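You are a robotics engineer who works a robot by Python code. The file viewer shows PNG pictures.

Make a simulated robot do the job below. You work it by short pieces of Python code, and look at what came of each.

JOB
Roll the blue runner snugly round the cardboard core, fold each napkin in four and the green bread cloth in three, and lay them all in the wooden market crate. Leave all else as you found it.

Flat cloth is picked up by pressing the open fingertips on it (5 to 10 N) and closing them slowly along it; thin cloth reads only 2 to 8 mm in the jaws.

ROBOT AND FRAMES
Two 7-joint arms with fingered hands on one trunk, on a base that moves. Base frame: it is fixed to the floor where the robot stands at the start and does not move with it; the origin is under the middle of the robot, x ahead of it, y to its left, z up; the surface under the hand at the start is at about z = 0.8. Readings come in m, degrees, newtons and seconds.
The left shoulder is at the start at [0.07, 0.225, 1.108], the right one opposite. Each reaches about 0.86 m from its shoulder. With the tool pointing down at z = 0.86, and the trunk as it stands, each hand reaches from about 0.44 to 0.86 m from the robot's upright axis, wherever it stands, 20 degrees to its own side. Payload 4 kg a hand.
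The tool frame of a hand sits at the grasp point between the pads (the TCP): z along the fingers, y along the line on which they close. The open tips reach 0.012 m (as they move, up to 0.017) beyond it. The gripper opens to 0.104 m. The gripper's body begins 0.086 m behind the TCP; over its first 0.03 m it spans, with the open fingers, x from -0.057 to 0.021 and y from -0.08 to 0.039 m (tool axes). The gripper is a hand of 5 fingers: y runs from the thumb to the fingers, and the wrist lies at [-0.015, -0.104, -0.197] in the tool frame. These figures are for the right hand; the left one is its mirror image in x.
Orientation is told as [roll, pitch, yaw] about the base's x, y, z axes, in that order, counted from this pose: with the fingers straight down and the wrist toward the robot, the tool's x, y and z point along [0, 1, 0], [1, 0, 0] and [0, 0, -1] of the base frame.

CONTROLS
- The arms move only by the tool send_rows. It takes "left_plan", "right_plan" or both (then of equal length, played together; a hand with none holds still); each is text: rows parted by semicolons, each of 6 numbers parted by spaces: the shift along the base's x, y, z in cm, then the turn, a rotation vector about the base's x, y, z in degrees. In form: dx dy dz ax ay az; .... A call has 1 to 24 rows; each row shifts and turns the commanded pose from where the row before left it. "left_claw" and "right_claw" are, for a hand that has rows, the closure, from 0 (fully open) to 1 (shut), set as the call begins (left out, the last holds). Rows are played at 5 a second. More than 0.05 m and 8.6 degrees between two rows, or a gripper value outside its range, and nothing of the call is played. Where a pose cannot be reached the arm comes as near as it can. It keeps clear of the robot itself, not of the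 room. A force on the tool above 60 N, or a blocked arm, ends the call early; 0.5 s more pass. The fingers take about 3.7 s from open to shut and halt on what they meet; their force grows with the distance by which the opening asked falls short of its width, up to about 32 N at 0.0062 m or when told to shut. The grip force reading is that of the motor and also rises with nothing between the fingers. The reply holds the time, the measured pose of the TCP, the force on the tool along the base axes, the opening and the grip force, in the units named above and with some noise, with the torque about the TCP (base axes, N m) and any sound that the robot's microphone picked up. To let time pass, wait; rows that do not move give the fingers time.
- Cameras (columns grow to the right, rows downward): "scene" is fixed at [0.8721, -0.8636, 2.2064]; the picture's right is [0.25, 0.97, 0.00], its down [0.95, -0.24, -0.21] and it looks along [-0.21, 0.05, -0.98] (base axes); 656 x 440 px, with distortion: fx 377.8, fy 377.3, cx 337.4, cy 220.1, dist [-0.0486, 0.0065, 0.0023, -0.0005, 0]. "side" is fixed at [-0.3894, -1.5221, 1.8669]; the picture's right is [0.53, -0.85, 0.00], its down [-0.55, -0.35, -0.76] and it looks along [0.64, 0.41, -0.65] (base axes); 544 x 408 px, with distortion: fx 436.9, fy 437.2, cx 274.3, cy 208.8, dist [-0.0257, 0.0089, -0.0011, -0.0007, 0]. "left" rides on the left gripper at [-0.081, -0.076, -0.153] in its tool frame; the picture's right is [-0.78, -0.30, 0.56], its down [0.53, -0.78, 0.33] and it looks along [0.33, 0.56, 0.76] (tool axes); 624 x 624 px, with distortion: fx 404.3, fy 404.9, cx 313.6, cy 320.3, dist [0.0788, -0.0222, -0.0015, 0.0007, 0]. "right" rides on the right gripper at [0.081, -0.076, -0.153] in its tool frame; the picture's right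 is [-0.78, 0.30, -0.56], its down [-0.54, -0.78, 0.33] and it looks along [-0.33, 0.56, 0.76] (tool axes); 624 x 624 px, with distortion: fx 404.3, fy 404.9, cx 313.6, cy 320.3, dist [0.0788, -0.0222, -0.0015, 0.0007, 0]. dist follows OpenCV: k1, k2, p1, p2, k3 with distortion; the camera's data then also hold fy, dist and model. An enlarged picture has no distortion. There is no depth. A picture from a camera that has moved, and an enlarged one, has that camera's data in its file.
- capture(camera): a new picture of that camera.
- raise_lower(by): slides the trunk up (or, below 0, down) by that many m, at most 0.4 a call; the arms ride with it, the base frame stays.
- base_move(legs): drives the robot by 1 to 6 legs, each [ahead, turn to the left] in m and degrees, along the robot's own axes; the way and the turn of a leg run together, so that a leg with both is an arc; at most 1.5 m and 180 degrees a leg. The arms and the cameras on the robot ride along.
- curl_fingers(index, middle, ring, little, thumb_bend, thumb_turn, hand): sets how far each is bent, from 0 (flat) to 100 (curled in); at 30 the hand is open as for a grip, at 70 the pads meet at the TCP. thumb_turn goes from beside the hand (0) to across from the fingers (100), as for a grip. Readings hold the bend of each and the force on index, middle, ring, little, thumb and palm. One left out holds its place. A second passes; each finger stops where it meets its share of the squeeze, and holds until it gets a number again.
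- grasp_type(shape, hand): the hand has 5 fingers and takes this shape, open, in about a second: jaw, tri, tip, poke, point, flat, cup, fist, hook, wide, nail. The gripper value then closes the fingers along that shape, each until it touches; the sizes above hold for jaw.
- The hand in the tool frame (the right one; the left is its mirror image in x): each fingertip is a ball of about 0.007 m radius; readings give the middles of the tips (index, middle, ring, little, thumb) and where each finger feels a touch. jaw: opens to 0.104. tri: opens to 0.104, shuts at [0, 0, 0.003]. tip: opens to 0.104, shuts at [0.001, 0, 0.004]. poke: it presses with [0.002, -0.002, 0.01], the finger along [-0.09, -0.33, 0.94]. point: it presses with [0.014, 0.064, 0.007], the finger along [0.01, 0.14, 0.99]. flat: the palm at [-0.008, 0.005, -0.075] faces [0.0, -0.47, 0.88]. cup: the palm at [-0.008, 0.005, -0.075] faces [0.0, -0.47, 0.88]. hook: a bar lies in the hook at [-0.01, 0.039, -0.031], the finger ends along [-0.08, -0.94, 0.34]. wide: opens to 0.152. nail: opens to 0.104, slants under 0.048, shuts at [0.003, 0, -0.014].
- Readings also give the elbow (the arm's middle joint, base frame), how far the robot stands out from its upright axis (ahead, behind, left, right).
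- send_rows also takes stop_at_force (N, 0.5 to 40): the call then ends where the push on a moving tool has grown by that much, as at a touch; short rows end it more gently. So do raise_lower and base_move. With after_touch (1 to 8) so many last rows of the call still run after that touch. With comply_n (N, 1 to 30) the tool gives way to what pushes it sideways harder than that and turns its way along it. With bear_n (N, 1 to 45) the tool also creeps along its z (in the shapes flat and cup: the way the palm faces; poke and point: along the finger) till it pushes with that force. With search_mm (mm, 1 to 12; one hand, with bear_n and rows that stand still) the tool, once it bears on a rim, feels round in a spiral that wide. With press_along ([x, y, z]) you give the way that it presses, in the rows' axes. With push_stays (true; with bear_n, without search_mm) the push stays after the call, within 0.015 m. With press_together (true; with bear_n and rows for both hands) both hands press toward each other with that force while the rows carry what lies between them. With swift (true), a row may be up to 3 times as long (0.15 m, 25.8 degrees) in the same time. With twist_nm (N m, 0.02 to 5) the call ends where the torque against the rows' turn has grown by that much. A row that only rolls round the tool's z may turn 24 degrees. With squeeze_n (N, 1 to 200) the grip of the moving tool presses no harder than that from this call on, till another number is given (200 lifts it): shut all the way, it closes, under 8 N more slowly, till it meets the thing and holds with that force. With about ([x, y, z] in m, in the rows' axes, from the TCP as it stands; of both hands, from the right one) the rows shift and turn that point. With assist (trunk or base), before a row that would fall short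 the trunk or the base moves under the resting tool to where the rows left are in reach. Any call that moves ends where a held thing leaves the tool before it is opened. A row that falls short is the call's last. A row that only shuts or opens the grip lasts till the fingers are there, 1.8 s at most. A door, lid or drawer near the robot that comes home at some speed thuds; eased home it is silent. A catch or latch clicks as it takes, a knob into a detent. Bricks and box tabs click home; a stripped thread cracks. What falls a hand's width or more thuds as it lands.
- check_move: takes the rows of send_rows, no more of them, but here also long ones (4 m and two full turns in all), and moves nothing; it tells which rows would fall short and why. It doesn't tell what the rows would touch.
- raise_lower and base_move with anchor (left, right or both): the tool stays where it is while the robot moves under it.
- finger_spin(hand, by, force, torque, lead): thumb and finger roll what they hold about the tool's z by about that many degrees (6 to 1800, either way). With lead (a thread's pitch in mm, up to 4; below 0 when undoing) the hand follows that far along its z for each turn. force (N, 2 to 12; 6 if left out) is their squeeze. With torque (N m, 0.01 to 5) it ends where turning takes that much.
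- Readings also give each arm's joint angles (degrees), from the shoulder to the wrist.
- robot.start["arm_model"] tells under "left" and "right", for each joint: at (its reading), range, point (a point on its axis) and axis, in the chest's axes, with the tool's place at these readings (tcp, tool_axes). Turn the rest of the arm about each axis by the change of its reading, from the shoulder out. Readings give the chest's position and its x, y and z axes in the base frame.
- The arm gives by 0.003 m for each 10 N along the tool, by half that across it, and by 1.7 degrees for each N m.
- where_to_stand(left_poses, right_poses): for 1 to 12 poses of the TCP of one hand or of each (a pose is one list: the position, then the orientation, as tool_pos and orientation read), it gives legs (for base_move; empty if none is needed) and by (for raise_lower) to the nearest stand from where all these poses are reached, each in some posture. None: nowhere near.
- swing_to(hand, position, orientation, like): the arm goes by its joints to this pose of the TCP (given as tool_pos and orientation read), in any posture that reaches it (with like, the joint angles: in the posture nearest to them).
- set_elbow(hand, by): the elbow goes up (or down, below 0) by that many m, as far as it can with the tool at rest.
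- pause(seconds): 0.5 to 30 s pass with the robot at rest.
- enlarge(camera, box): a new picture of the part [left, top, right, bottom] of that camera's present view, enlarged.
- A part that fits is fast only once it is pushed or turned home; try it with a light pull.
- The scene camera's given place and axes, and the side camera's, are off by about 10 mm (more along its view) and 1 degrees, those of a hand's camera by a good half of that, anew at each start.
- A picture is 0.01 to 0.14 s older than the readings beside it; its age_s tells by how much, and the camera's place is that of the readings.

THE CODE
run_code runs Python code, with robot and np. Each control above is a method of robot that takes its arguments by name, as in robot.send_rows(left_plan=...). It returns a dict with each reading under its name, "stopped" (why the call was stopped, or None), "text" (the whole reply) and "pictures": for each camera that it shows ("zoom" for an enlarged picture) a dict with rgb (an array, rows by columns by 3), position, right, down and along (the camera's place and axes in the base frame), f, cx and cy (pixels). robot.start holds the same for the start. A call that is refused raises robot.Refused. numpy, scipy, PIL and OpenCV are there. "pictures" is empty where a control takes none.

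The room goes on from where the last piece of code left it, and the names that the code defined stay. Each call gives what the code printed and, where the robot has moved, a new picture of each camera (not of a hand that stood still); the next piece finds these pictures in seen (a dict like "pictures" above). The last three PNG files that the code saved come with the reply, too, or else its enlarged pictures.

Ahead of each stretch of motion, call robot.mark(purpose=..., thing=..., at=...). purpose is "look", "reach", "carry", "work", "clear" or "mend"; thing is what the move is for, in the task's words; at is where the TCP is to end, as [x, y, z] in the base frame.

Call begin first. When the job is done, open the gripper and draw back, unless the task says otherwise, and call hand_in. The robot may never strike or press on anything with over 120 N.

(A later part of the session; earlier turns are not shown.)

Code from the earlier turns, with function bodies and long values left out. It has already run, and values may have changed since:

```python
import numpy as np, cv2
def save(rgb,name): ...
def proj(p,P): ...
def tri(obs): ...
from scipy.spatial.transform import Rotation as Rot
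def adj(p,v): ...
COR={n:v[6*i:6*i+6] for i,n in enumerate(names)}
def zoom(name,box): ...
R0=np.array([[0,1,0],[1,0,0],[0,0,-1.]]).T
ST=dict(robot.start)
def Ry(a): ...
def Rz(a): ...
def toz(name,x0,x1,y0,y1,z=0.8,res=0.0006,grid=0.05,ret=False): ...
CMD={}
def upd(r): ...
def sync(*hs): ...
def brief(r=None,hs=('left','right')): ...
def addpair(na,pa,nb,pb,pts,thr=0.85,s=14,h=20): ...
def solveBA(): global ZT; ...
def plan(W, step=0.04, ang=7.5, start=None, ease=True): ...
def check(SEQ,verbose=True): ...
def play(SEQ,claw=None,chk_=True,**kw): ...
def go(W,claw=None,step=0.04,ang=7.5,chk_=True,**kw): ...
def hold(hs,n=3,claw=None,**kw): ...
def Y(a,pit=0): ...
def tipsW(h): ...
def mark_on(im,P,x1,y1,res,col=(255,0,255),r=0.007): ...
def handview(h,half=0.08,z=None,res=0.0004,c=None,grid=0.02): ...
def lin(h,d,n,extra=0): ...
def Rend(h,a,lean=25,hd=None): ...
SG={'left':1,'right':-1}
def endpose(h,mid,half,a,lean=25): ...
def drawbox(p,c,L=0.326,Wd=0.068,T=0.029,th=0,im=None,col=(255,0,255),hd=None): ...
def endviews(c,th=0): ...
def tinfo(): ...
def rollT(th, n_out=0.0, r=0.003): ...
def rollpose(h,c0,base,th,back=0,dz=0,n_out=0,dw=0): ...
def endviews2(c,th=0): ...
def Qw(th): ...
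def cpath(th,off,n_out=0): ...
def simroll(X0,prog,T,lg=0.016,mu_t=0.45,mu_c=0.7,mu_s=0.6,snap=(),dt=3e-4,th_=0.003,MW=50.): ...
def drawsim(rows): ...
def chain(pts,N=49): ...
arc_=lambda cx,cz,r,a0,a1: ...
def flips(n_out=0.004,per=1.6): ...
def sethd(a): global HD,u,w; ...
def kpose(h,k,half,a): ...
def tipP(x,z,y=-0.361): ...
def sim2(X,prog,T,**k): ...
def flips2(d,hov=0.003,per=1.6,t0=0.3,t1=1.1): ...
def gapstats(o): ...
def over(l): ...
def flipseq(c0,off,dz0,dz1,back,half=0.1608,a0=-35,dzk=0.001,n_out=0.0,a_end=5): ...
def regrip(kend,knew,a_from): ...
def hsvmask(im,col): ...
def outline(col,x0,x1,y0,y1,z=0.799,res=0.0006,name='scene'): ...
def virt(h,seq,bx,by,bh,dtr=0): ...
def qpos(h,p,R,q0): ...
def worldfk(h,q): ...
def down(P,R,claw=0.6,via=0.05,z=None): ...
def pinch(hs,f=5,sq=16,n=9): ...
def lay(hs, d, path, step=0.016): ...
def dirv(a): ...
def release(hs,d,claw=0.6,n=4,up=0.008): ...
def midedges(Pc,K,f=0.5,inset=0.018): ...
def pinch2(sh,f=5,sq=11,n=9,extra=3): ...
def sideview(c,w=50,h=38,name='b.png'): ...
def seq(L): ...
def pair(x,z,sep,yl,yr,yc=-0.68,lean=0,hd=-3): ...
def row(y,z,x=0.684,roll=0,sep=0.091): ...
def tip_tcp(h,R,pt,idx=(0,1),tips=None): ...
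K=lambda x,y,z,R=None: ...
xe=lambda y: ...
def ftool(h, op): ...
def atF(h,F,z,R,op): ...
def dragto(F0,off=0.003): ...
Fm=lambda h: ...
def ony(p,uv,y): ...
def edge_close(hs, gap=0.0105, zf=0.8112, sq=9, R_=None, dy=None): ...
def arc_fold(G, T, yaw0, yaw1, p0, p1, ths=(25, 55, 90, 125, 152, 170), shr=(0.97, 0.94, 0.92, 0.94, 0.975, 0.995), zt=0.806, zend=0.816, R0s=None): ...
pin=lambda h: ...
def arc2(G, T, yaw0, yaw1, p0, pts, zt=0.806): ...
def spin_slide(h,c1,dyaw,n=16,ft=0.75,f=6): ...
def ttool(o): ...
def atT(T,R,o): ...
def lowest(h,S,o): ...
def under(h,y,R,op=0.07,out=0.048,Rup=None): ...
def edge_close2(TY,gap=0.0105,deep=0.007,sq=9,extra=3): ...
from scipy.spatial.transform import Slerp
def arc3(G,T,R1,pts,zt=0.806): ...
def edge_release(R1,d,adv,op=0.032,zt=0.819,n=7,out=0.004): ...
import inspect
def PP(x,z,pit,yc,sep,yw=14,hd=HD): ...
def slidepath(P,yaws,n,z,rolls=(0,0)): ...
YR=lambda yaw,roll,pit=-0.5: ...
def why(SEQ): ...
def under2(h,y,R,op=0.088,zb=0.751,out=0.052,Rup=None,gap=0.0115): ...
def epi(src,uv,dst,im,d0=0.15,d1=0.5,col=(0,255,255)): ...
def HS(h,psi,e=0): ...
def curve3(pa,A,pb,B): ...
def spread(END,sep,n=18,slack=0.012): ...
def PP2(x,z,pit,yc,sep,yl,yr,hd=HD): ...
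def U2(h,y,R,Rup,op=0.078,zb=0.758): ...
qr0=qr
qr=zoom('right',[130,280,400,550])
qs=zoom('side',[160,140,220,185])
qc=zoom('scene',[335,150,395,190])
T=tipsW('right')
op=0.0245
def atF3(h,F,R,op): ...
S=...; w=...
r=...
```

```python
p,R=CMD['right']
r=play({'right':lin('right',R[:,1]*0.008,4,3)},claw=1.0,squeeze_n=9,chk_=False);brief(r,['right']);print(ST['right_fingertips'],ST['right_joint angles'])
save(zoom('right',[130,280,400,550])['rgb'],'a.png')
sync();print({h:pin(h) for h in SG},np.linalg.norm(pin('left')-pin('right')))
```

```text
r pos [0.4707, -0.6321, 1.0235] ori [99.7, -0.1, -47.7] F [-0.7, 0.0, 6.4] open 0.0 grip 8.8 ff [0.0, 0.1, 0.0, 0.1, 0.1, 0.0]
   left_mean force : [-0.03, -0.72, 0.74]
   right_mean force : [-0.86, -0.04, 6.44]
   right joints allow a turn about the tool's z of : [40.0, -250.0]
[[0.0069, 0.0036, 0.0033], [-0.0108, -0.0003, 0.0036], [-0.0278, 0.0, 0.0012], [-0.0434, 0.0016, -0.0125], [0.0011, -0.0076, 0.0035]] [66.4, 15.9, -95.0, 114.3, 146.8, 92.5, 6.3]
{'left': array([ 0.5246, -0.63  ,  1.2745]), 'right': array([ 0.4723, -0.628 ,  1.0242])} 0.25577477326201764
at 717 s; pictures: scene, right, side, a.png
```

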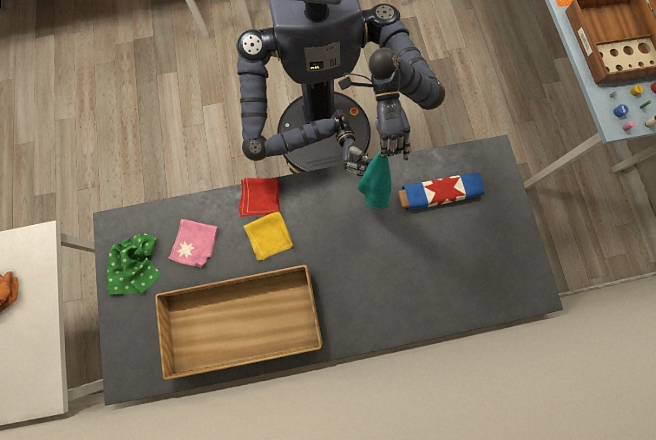

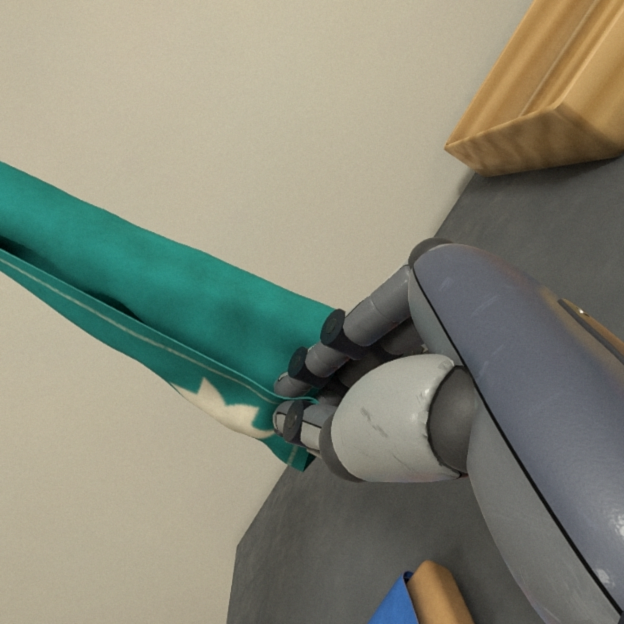

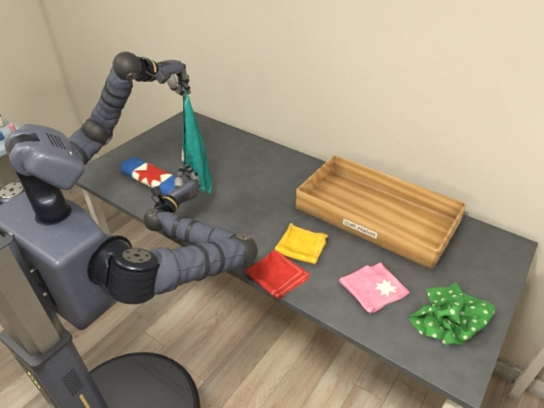

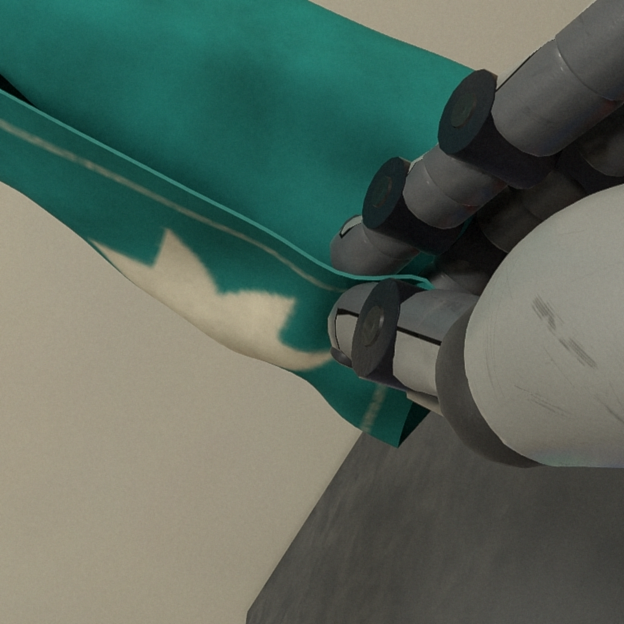

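```python
off=np.array([0,-0.002,0.004]);P_=lambda p,R:(np.array(p,float)-R@off,R)
sync();RR=CMD['right'][1];RL=CMD['left'][1]
RR1=Y(15,-25);RL1=Rz(-70)@Ry(-35)@R0
sr=Slerp([0,1],Rot.from_matrix([RR,RR1]));sl=Slerp([0,1],Rot.from_matrix([RL,RL1]))
PRs=[(0.475,-0.70,1.07),(0.495,-0.76,1.15),(0.515,-0.765,1.23),(0.525,-0.745,1.28)]
PLs=[(0.52,-0.585,1.255),(0.51,-0.545,1.20),(0.505,-0.55,1.155),(0.505,-0.585,1.115)]
print([round(np.linalg.norm(np.array(a)-b),3) for a,b in zip(PRs,PLs)])
W={'right':[P_(p,sr(f).as_matrix()) for p,f in zip(PRs,(0.25,0.55,0.85,1))],'left':[P_(p,sl(f).as_matrix()) for p,f in zip(PLs,(0.25,0.55,0.85,1))]}
S=plan(W,0.03,7);print(len(S['left']),why(S),max(np.linalg.norm(a[0]+a[1]@off-b[0]-b[1]@off) for a,b in zip(S['left'],S['right'])))
```

```text
[np.float64(0.222), np.float64(0.221), np.float64(0.228), np.float64(0.231)]
16 ['right hand would fall short: row 5, 6, 7, 8, 9, 10, 11, 12, 13, 14, 15, 16 (row 5: joint 5 at its end (1 is at the shoulder); short by 0.013 m and 4.0 degrees; another posture of the arm reaches the l'] 0.25008135749181704
at 717 s; pictures: scene, side
```

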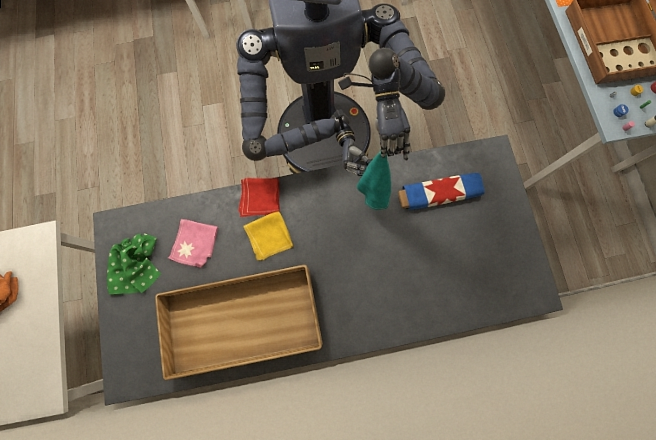

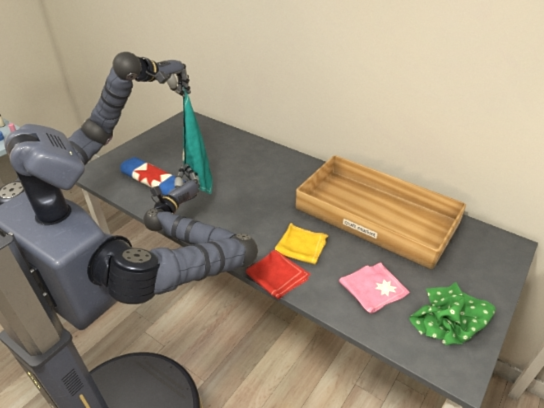

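```python
res=[]
for RR1n,RR1 in (('Y15,-25',Y(15,-25)),('Y30,-35',Y(30,-35))):
  for psi,el in ((75,-15),(90,-15),(90,0),(100,-10),(75,-30),(90,-30)):
    Rm=HS('right',psi,el);s1=Slerp([0,1],Rot.from_matrix([RR,Rm]));s2=Slerp([0,1],Rot.from_matrix([Rm,RR1]))
    Rs=[s1(0.65).as_matrix(),Rm,s2(0.55).as_matrix(),RR1]
    W={'right':[P_(p,R) for p,R in zip(PRs,Rs)]};S=plan(W,0.03,7.5)
    n=len(S['right']);ii=np.unique(np.round(np.linspace(0,n-1,min(n,24))).astype(int))
    print(RR1n,psi,el,n,str(why({'right':[S['right'][i] for i in ii]}))[:150])
```

```text
Y15,-25 75 -15 22 ['right hand would fall short: row 16 (row 16: joint 3, 5 at its end (1 is at the shoulder); short by 0.004 m and 4.0 degrees; another posture of the 
Y15,-25 90 -15 23 ok
Y15,-25 90 0 21 ok
Y15,-25 100 -10 24 ok
Y15,-25 75 -30 24 ok
Y15,-25 90 -30 25 ok
Y30,-35 75 -15 22 ok
Y30,-35 90 -15 23 ok
Y30,-35 90 0 21 ok
Y30,-35 100 -10 23 ok
Y30,-35 75 -30 24 ok
Y30,-35 90 -30 25 ok
at 717 s; pictures: scene, side
```

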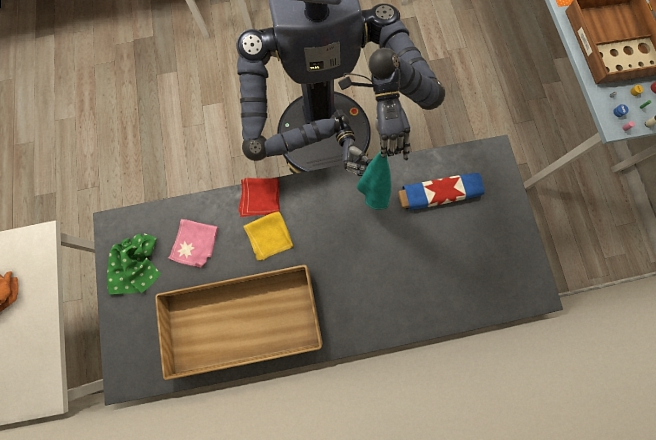

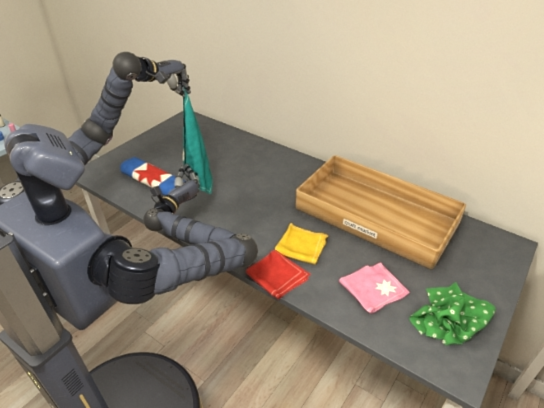

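```python
RR1=Y(20,-28);Rm=HS('right',90,0);s1=Slerp([0,1],Rot.from_matrix([RR,Rm]));s2=Slerp([0,1],Rot.from_matrix([Rm,RR1]))
Rs=[s1(0.65).as_matrix(),Rm,s2(0.55).as_matrix(),RR1]
PRs=[(0.465,-0.70,1.06),(0.49,-0.765,1.14),(0.515,-0.77,1.23),(0.525,-0.75,1.28)]
PLs=[(0.52,-0.585,1.26),(0.51,-0.545,1.21),(0.505,-0.55,1.16),(0.505,-0.59,1.11)]
W={'right':[P_(p,R) for p,R in zip(PRs,Rs)],'left':[P_(p,sl(f).as_matrix()) for p,f in zip(PLs,(0.25,0.55,0.85,1))]}
S=plan(W,0.03,7.5);ok=check(S);print(len(S['left']),ok,[round(float(np.linalg.norm(a[0]+a[1]@off-b[0]-b[1]@off)),3) for a,b in zip(S['left'],S['right'])])
if ok:
    robot.mark(purpose='mend',thing='teal napkin',at=list(W['right'][-1][0]))
    r=play(S);brief(r);print(ST['right_joint angles'])
    sideview([0.5,-0.68,1.06],80,60)
    save(zoom('scene',[300,120,420,220])['rgb'],'a.png')
```

```text
21 True [0.255, 0.252, 0.246, 0.24, 0.236, 0.231, 0.231, 0.233, 0.225, 0.222, 0.222, 0.222, 0.224, 0.227, 0.231, 0.234, 0.235, 0.234, 0.234, 0.234, 0.234]
l pos [0.5044, -0.5894, 1.1169] ori [0.2, -35.2, -70.0] F [-0.6, -3.6, 4.0] open 0.0 grip 8.5 ff [0.0, 0.0, 0.0, 0.0, 0.0, 0.0]
r pos [0.5248, -0.7491, 1.2834] ori [0.2, -28.0, 19.9] F [-1.3, 2.3, -4.3] open 0.0 grip 8.9 ff [0.1, 0.0, 0.1, 0.0, 0.0, 0.0]
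   left joints allow a turn about the tool's z of : [140.0, -190.0]
   right joints allow a turn about the tool's z of : [130.0, -110.0]
[147.2, 28.2, -116.9, 91.4, 94.7, -42.5, 49.4]
at 722 s; pictures: scene, right, left, side, b.png, a.png
```

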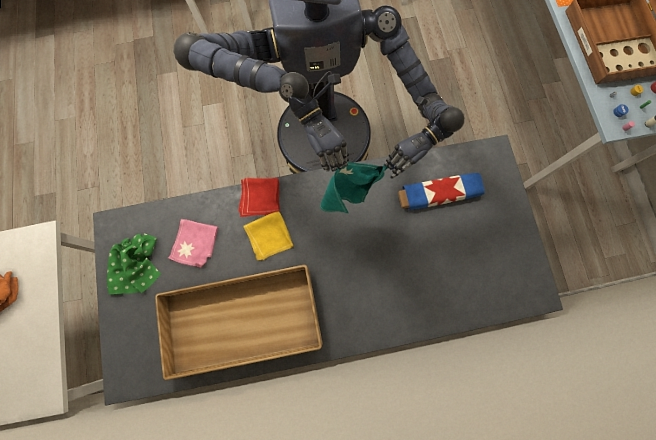

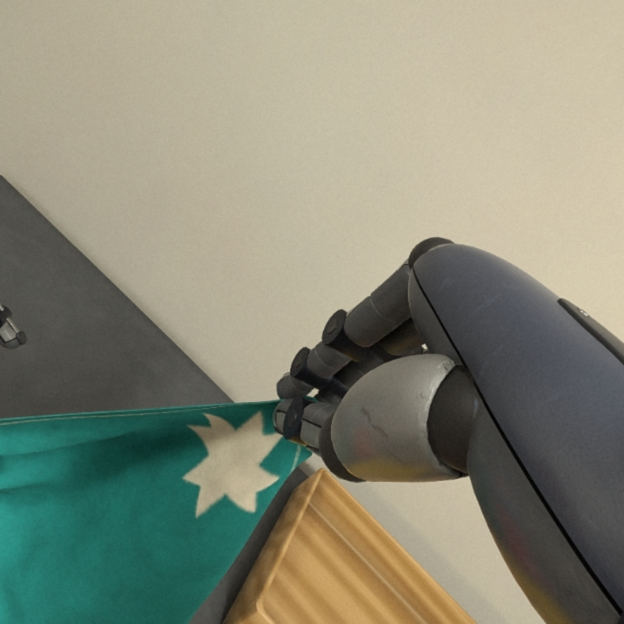

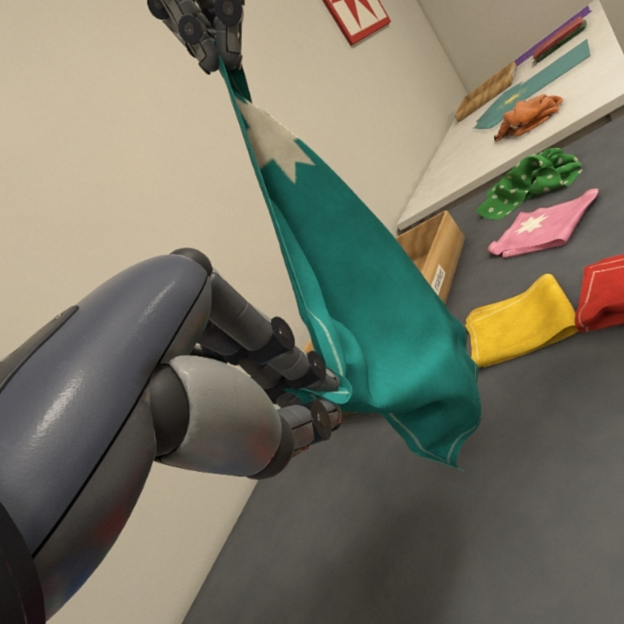

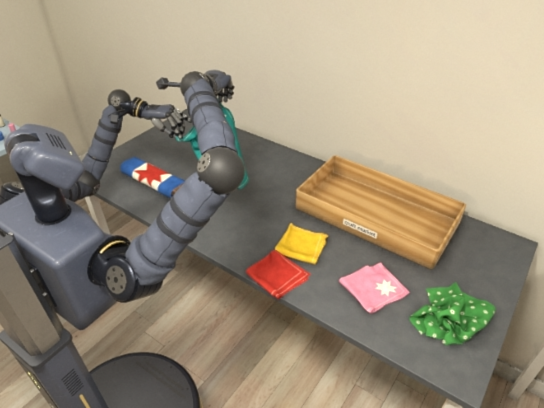

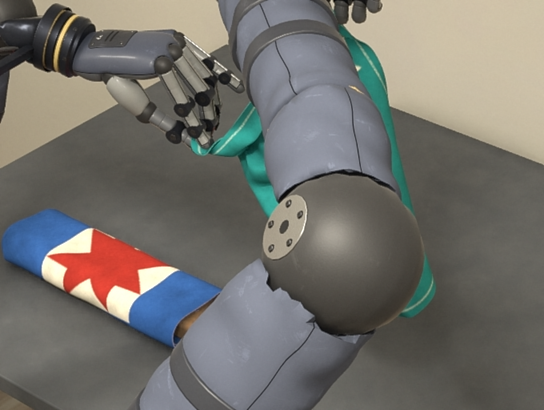

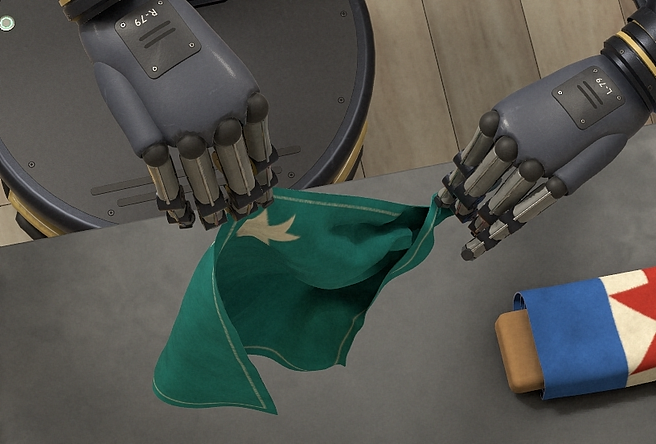

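```python
sync('left');pL,RL=CMD['left']
robot.mark(purpose='mend',thing='teal napkin',at=[0.48,-0.57,1.03])
r=play({'left':lin('left',(0,-0.012,-0.004),3)},claw=0.74,chk_=False)
Rh=HS('left',-72,-3)
r=go({'left':[(pL+[-0.008,0.03,-0.015],Slerp([0,1],Rot.from_matrix([RL,Rh]))(0.25).as_matrix()),((0.48,-0.58,1.035),Rh)]},step=0.03);brief(r);print(ST['left_joint angles'])
sideview([0.5,-0.70,1.06],80,60)
save(zoom('scene',[300,120,420,220])['rgb'],'a.png')
```

```text
l pos [0.4808, -0.5795, 1.0327] ori [-93.0, 0.2, 17.5] F [1.9, 0.3, 1.2] open 0.0271 grip 0.0 ff [0.0, 0.1, 0.1, 0.0, 0.1, 0.0]
r pos [0.5246, -0.7504, 1.2847] ori [0.4, -28.1, 19.9] F [0.1, 0.2, -0.3] open 0.0 grip 9.2 ff [0.0, 0.1, 0.0, 0.0, 0.1, 0.0]
   left joints allow a turn about the tool's z of : [20.0, -120.0]
[10.6, 11.4, 3.0, 123.5, 53.7, -48.5, 65.1]
at 727 s; pictures: scene, left, side, b.png, a.png
```

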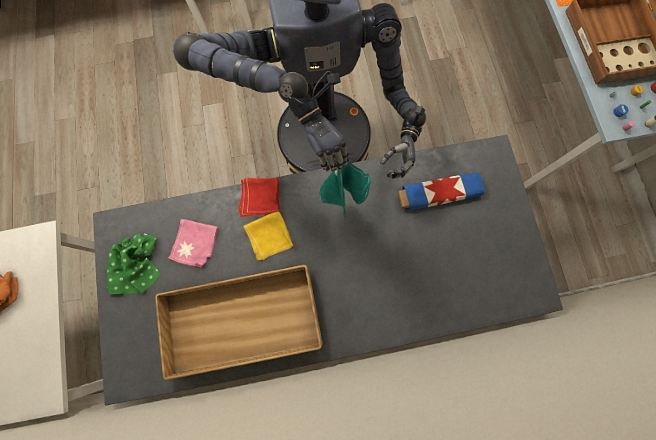

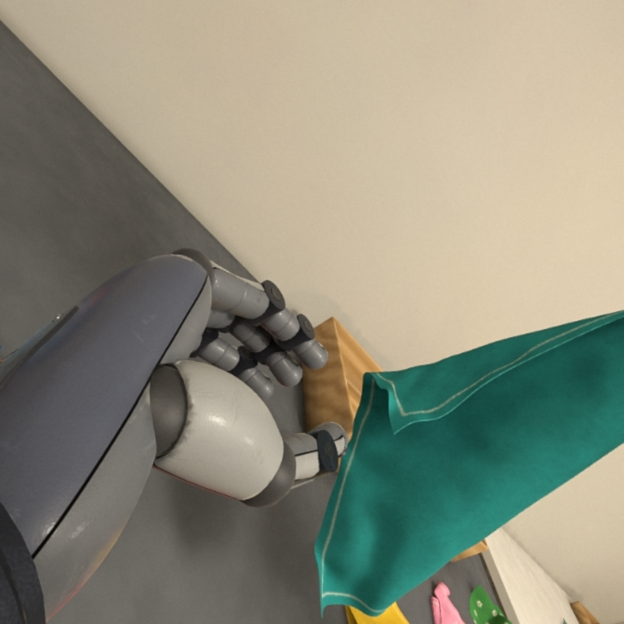

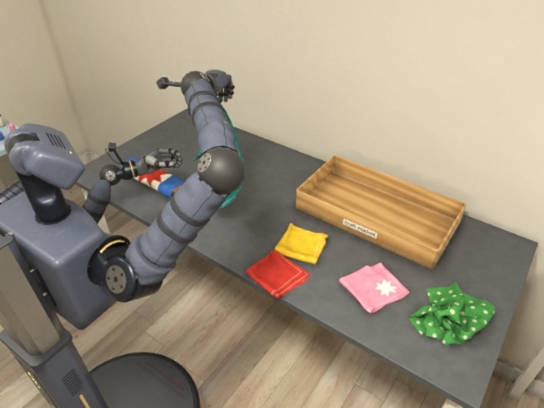

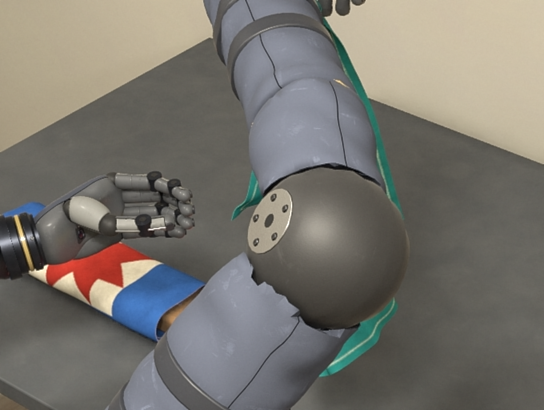

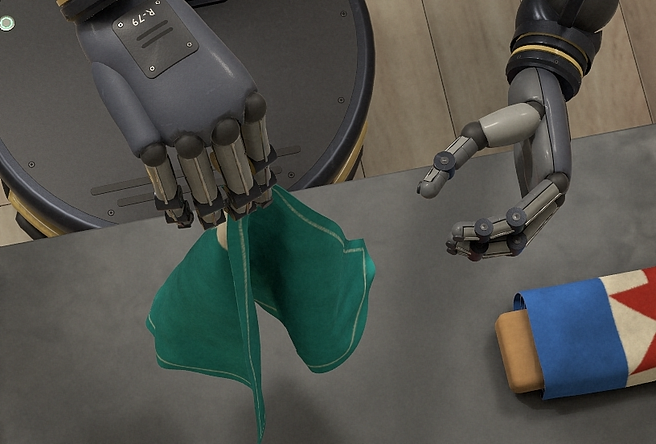

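```python
ql=zoom('left',[320,320,500,500]);save(ql['rgb'],'a.png');qc=zoom('scene',[345,160,385,190]);save(qc['rgb'],'b.png');qs=zoom('side',[175,135,215,165]);save(qs['rgb'],'c.png')
```

```text
at 728 s; pictures: a.png, b.png, c.png
```

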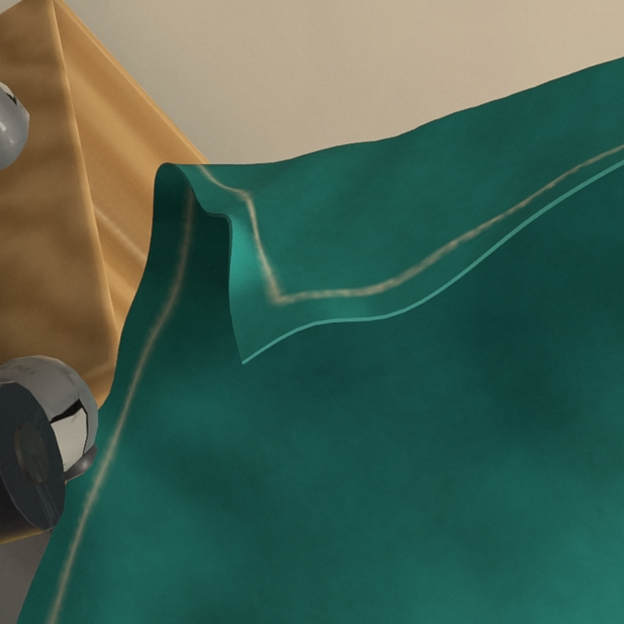

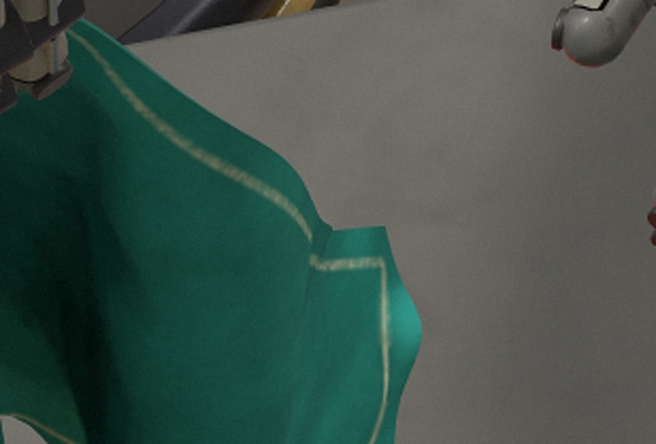

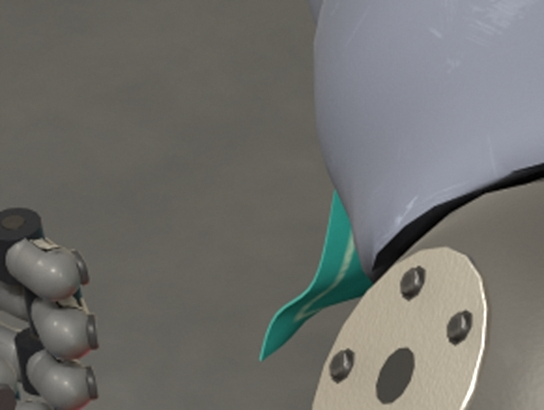

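```python
print('tip',tri([(ql,(243,363)),(qc,(385,226)),(qs,(260,361))]))
print('hem',tri([(ql,(279,301)),(qc,(382,262))]))
qc2=zoom('scene',[325,145,385,210]);
print('long hem',curve3(ql,[(320,295),(380,287),(450,246),(530,200),(610,152)],qc,[(382,262),(315,263),(305,228),(270,195),(180,143),(125,90),(75,35)]))
print('end hem',curve3(ql,[(265,262),(248,197),(205,172)],qc,[(382,262),(386,330),(384,400),(372,443)]))
print('body hem below curl',curve3(ql,[(185,240),(165,315),(120,430),(70,560)],zoom('scene',[300,120,420,220]),[(364,250),(364,290),(357,330),(345,355),(315,368)]))
```

```text
tip (array([ 0.4965, -0.652 ,  1.039 ]), [0.004006511674525857, 0.0023829907450322453, 0.004521120387034483])
hem (array([ 0.509 , -0.656 ,  1.0511]), [0.0011182591486977734, 0.001118259148697684])
long hem [[ 0.51   -0.6632  1.0568  0.0001]
 [ 0.5113 -0.6708  1.0657  0.    ]
 [ 0.5148 -0.6743  1.0795  0.    ]
 [ 0.5178 -0.6769  1.0954  0.0001]
 [ 0.5209 -0.6795  1.1113  0.0001]]
end hem [[ 0.5171 -0.6569  1.0511  0.    ]
 [ 0.5369 -0.6624  1.0506  0.    ]
 [ 0.5487 -0.6663  1.0434  0.0038]]
body hem below curl [[ 0.5736 -0.7086  1.0195  0.    ]
 [ 0.5168 -0.6567  1.0299  0.    ]
 [ 0.4941 -0.6493  1.0193  0.    ]
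 [ 0.4834 -0.6496  1.0023  0.0123]]
at 728 s; pictures: 1691_zoom.png, 1692_zoom.png
```

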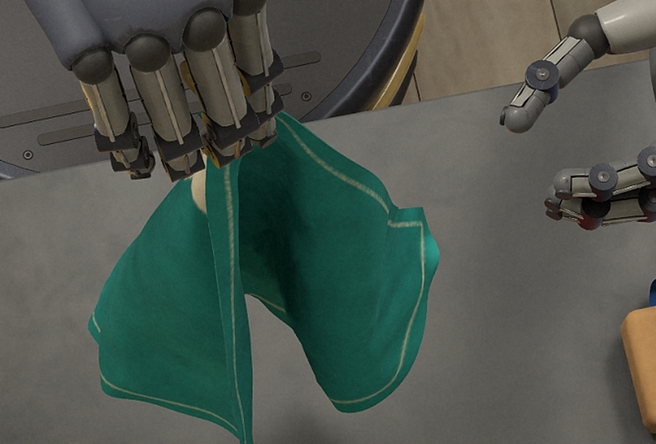

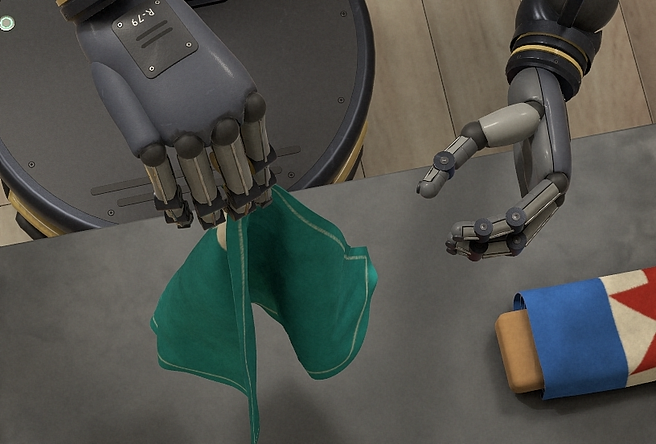

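```python
def frame(z,y):
    z=np.array(z,float);z/=np.linalg.norm(z);y=np.array(y,float);y-=z*(y@z);y/=np.linalg.norm(y);return np.c_[np.cross(y,z),y,z]
sync('left');Ep=np.array([0.5155,-0.664,1.058])
Rh=frame(dirv(-30)+[0,0,0.05],(0.3,0.8,0.52));pg=Ep-Rh[:,2]*0.004
W={'left':[(pg-Rh[:,2]*0.075+[0,0.012,0],Slerp([0,1],Rot.from_matrix([CMD['left'][1],Rh]))(0.7).as_matrix()),(pg-Rh[:,2]*0.045,Rh)]};S=plan(W,0.025,7);w=why(S);print(w,why({'left':S['left']+[(pg,Rh)]}))
if w=='ok':
    robot.mark(purpose='mend',thing='teal napkin',at=list(pg))
    r=play(S,claw=0.76);brief(r);print(tipsW('left').round(3))
    ql=zoom('left',[240,280,500,540]);save(ql['rgb'],'a.png');qc=zoom('scene',[335,150,395,190]);save(qc['rgb'],'b.png');qs=zoom('side',[170,135,215,169]);save(qs['rgb'],'c.png')
```

```text
ok ok
l pos [0.4726, -0.6394, 1.0548] ori [-93.4, -31.8, 61.8] F [1.4, -1.9, 3.3] open 0.0257 grip 0.1 ff [0.0, 0.0, 0.0, 0.0, 0.0, 0.1]
r pos [0.5247, -0.7504, 1.2846] ori [0.4, -28.1, 19.9] F [0.5, -0.1, 0.1] open 0.0 grip 9.0 ff [0.0, 0.0, 0.0, 0.1, 0.1, 0.0]
   left joints allow a turn about the tool's z of : [340.0, -40.0]
[[ 0.482 -0.629  1.071]
 [ 0.487 -0.622  1.056]
 [ 0.491 -0.612  1.043]
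 [ 0.483 -0.598  1.029]
 [ 0.467 -0.656  1.043]]
at 732 s; pictures: scene, left, side, a.png, b.png, c.png
```

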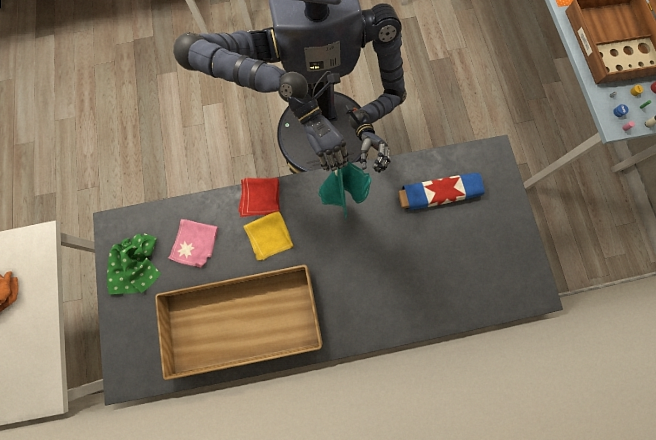

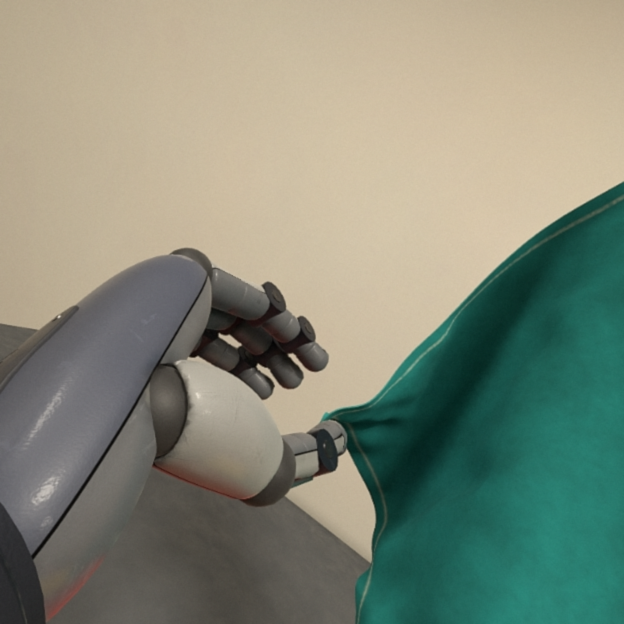

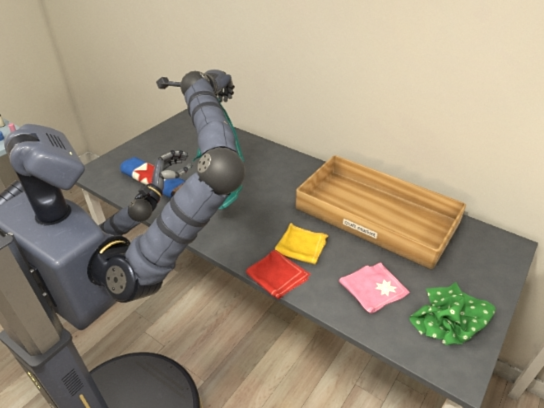

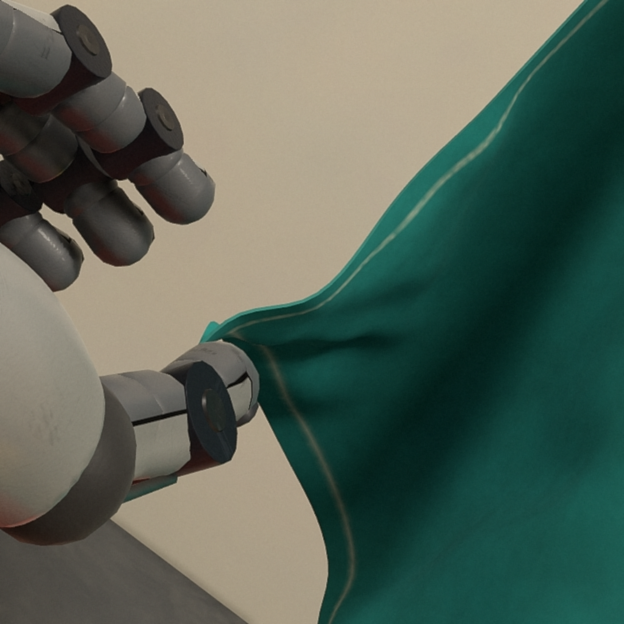

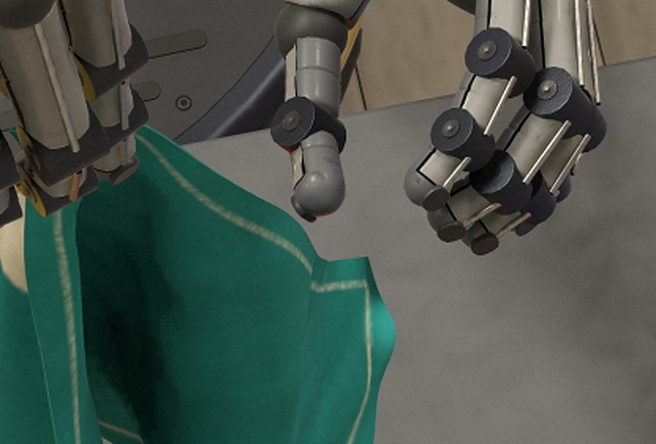

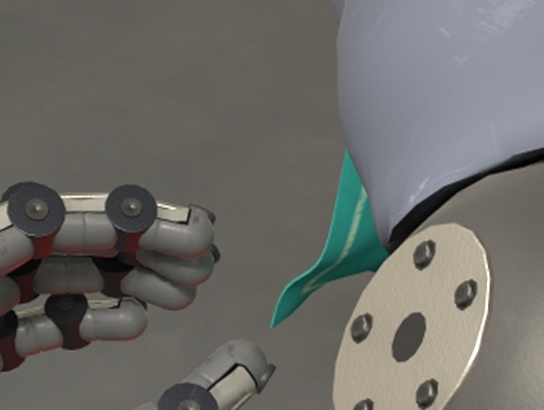

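```python
H,er=tri([(ql,(232,331)),(qc,(365,284))]);print('hem',H,er,'tip',tri([(qc,(367,257)),(qs,(271,328))]))
a=np.array([0.98,-0.2,0]);b=np.array([0.1,-0.74,0.67])
Ep2=H+0.006*a+0.008*b;print(Ep2,Ep)
if np.linalg.norm(Ep2-Ep)<0.012:
    pg=(Ep2*0.7+Ep*0.3)-Rh[:,2]*0.004
    r=go({'left':[(pg-Rh[:,2]*0.025,Rh),(pg,Rh)]},step=0.016)
    r=hold(['left'],6,claw=1.0,squeeze_n=9);brief(r,['left']);print(ST['left_fingertips'])
    save(zoom('left',[240,280,500,540])['rgb'],'a.png');save(zoom('scene',[335,150,395,190])['rgb'],'b.png')
    sync();print({h:pin(h) for h in SG},np.linalg.norm(pin('left')-pin('right')))
```

```text
hem [ 0.5027 -0.655   1.0505] [0.000862163001817664, 0.0008621630018174517] tip (array([ 0.4894, -0.6487,  1.0338]), [0.0005461160437582914, 0.0005461160437584778])
[ 0.5093 -0.6621  1.0559] [ 0.5155 -0.664   1.058 ]
l pos [0.5075, -0.6611, 1.0561] ori [-93.5, -31.9, 61.9] F [1.2, -0.8, 2.5] open 0.0 grip 9.1 ff [0.0, 0.0, 0.1, 0.1, 0.1, 0.0]
   left_mean force : [1.17, -0.73, 2.52]
   right_mean force : [0.23, -1.19, 0.4]
   left joints allow a turn about the tool's z of : [350.0, -40.0]
[[-0.0082, 0.0017, 0.0051], [0.0106, -0.0003, 0.0042], [0.027, -0.001, 0.0014], [0.0443, 0.002, -0.0115], [0.0001, -0.0079, 0.0042]]
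{'left': array([ 0.5102, -0.6646,  1.0553]), 'right': array([ 0.5248, -0.7505,  1.28  ])} 0.24109304215546096
at 736 s; pictures: scene, left, side, a.png, b.png
```

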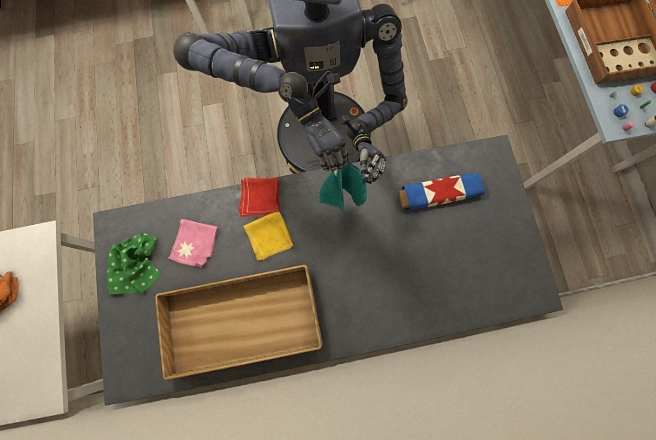

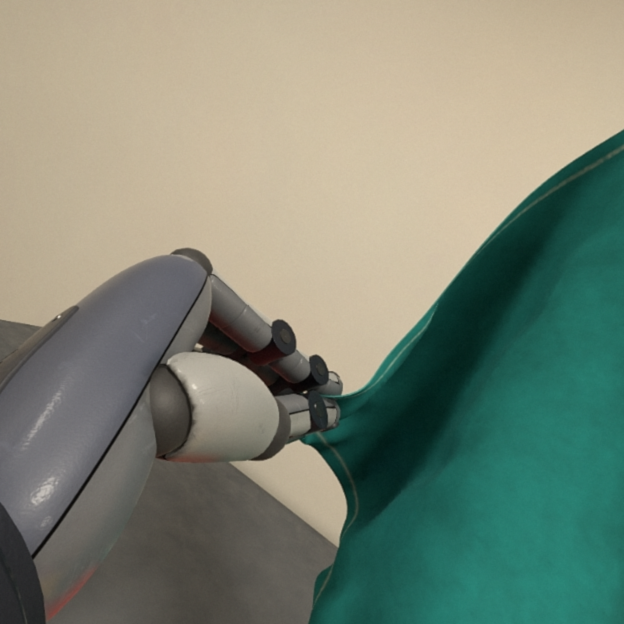

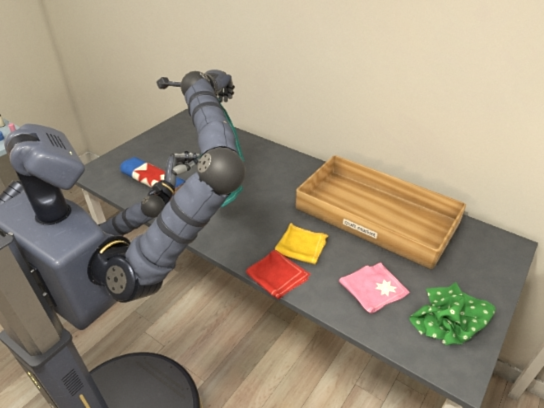

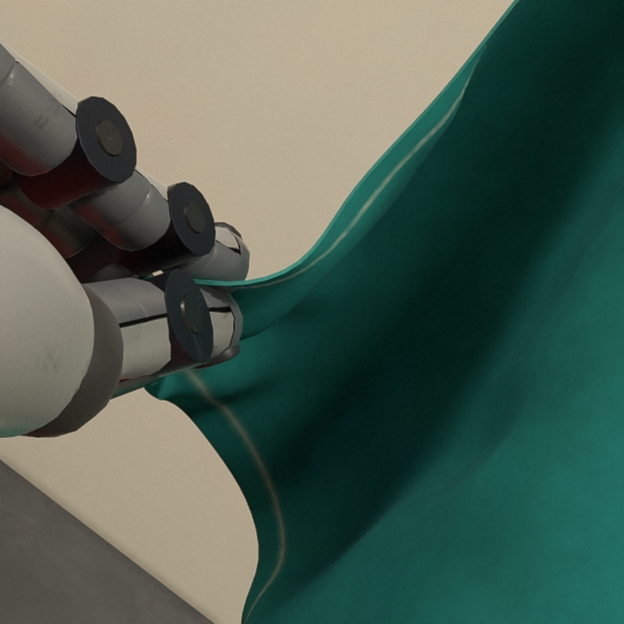

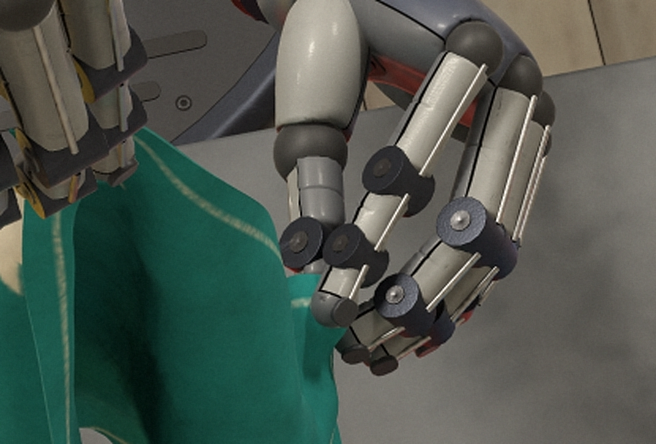

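```python
ycT=-0.745;sepT=0.251
END=PP2(0.60,1.15,-40,ycT,sepT,18,16)
S=spread(END,sepT,n=20,slack=0.008);w=why(S);print(w,[round(max(np.degrees(Rot.from_matrix(S[h][i+1][1]@S[h][i][1].T).magnitude()) for i in range(19)),1) for h in SG])
if w=='ok':
    robot.mark(purpose='mend',thing='teal napkin',at=list(END['right'][0]))
    r=play(S);brief(r)
    sideview([0.6,-0.745,0.98],85,64)
    save(zoom('scene',[290,140,440,260])['rgb'],'a.png')
```

```text
ok [np.float64(4.6), np.float64(0.9)]
l pos [0.6063, -0.6187, 1.1545] ori [0.4, -40.0, -21.9] F [0.1, -1.5, 0.1] open 0.0 grip 9.6 ff [0.1, 0.1, 0.1, 0.0, 0.1, 0.1]
r pos [0.5917, -0.8702, 1.1546] ori [-0.3, -40.1, 13.1] F [-0.4, -1.4, 1.5] open 0.0 grip 8.5 ff [0.0, 0.1, 0.0, 0.1, 0.0, 0.1]
   left joints allow a turn about the tool's z of : [180.0, -150.0]
   right joints allow a turn about the tool's z of : [140.0, -30.0]
at 741 s; pictures: scene, right, left, side, b.png, a.png
```

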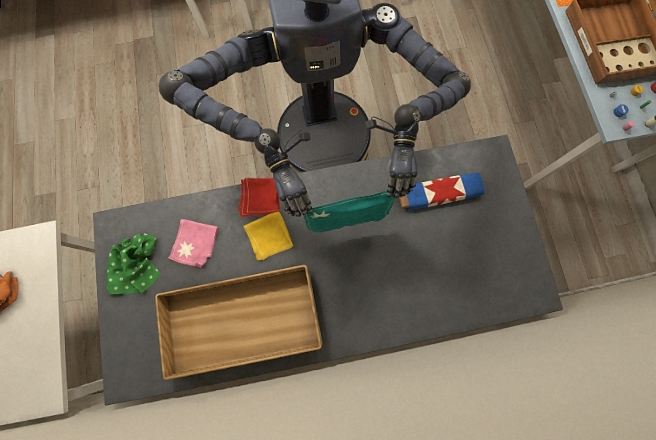

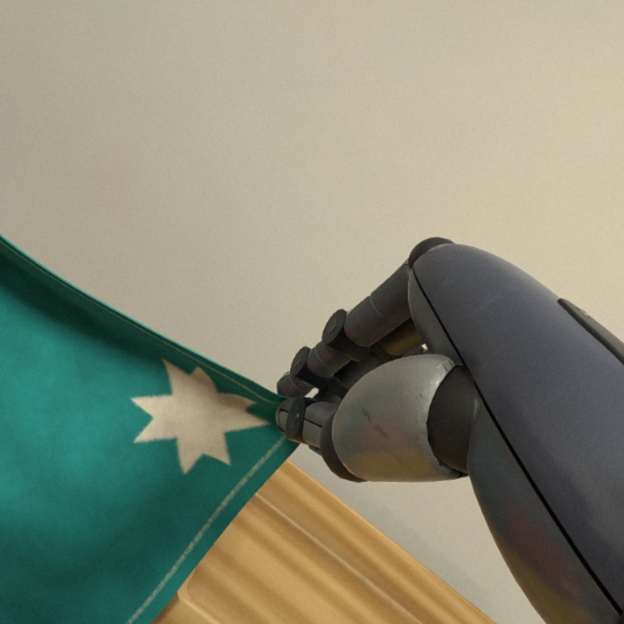

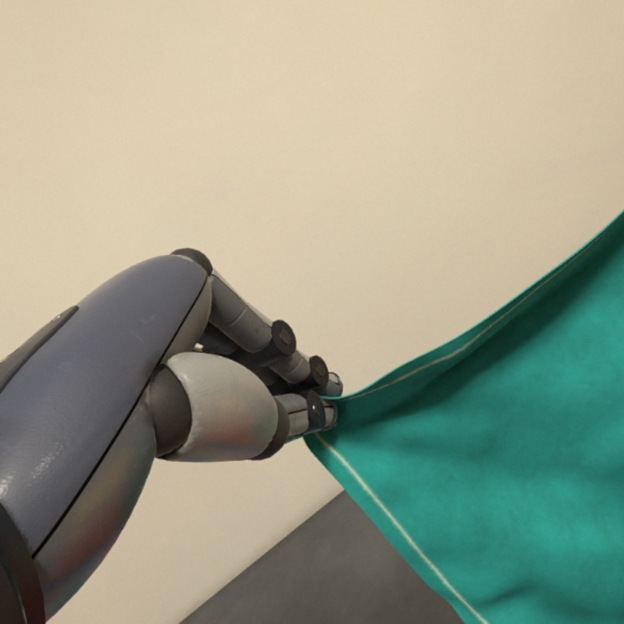

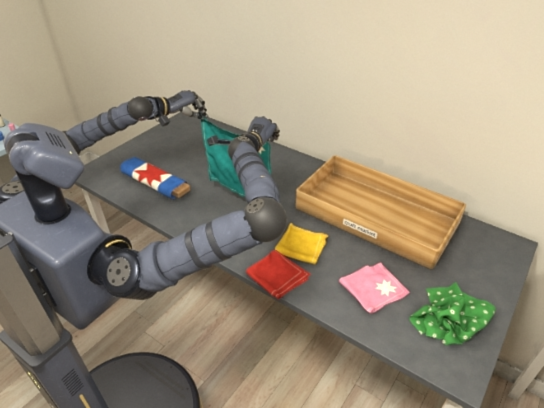

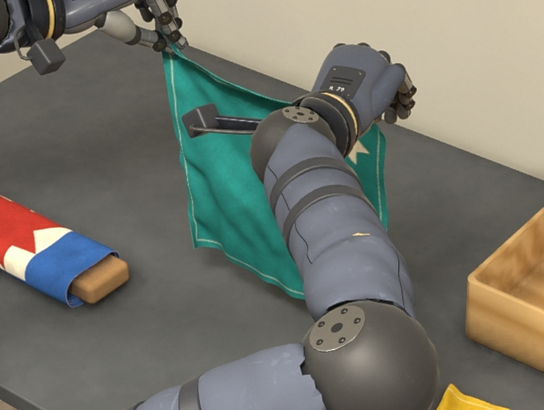

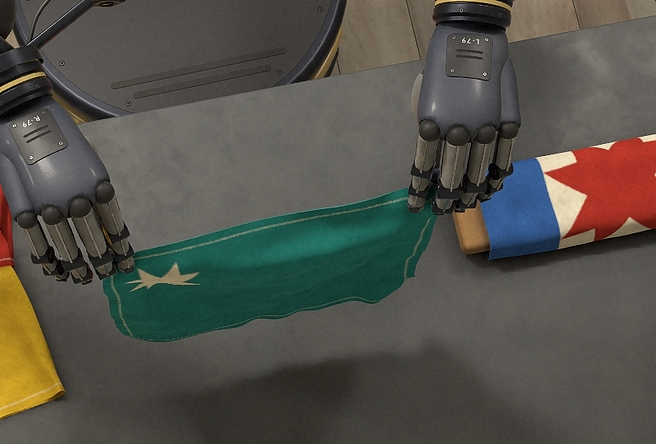

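```python
ycT=-0.738;sepT=0.256
L=[PP2(x,z,-43,ycT,sepT,18,15) for x,z in ((0.66,1.125),(0.635,1.075),(0.565,0.985),(0.47,0.90),(0.405,0.85),(0.365,0.824))]
S=plan(seq(L),step=0.025);ok=check(S)
if ok:
    robot.mark(purpose='mend',thing='teal napkin',at=L[-1]['right'][0].tolist())
    r=play(S);brief(r)
    PK,KK=outline('teal',0.40,0.75,-0.93,-0.56)
    print({h:pin(h).round(4) for h in SG})
    save(toz('scene',0.30,0.74,-0.96,-0.50,z=0.8,res=0.0006,grid=0.02),'a.png')
    save(np.hstack([zoom('left',[230,300,430,500])['rgb'],zoom('right',[200,300,400,500])['rgb']]),'c.png')
```

```text
l pos [0.371, -0.6097, 0.8289] ori [-0.3, -42.9, -21.4] F [1.3, -1.7, 1.7] open 0.0 grip 8.8 ff [0.1, 0.0, 0.0, 0.0, 0.0, 0.0]
r pos [0.356, -0.866, 0.8287] ori [-0.2, -43.2, 11.9] F [-0.6, -0.3, 2.1] open 0.0 grip 8.9 ff [0.1, 0.0, 0.0, 0.1, 0.1, 0.1]
   left joints allow a turn about the tool's z of : [100.0, -110.0]
   right joints allow a turn about the tool's z of : [120.0, -80.0]
teal angle -1.5 size 0.247 x 0.299 area 0.0688 {'NL': [0.4, -0.591], 'NR': [0.4, -0.883], 'FL': [0.638, -0.616], 'FR': [0.632, -0.896]}
{'left': array([ 0.3722, -0.6102,  0.8246]), 'right': array([ 0.3573, -0.8657,  0.8244])}
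at 747 s; pictures: scene, right, left, side, a.png, c.png
```

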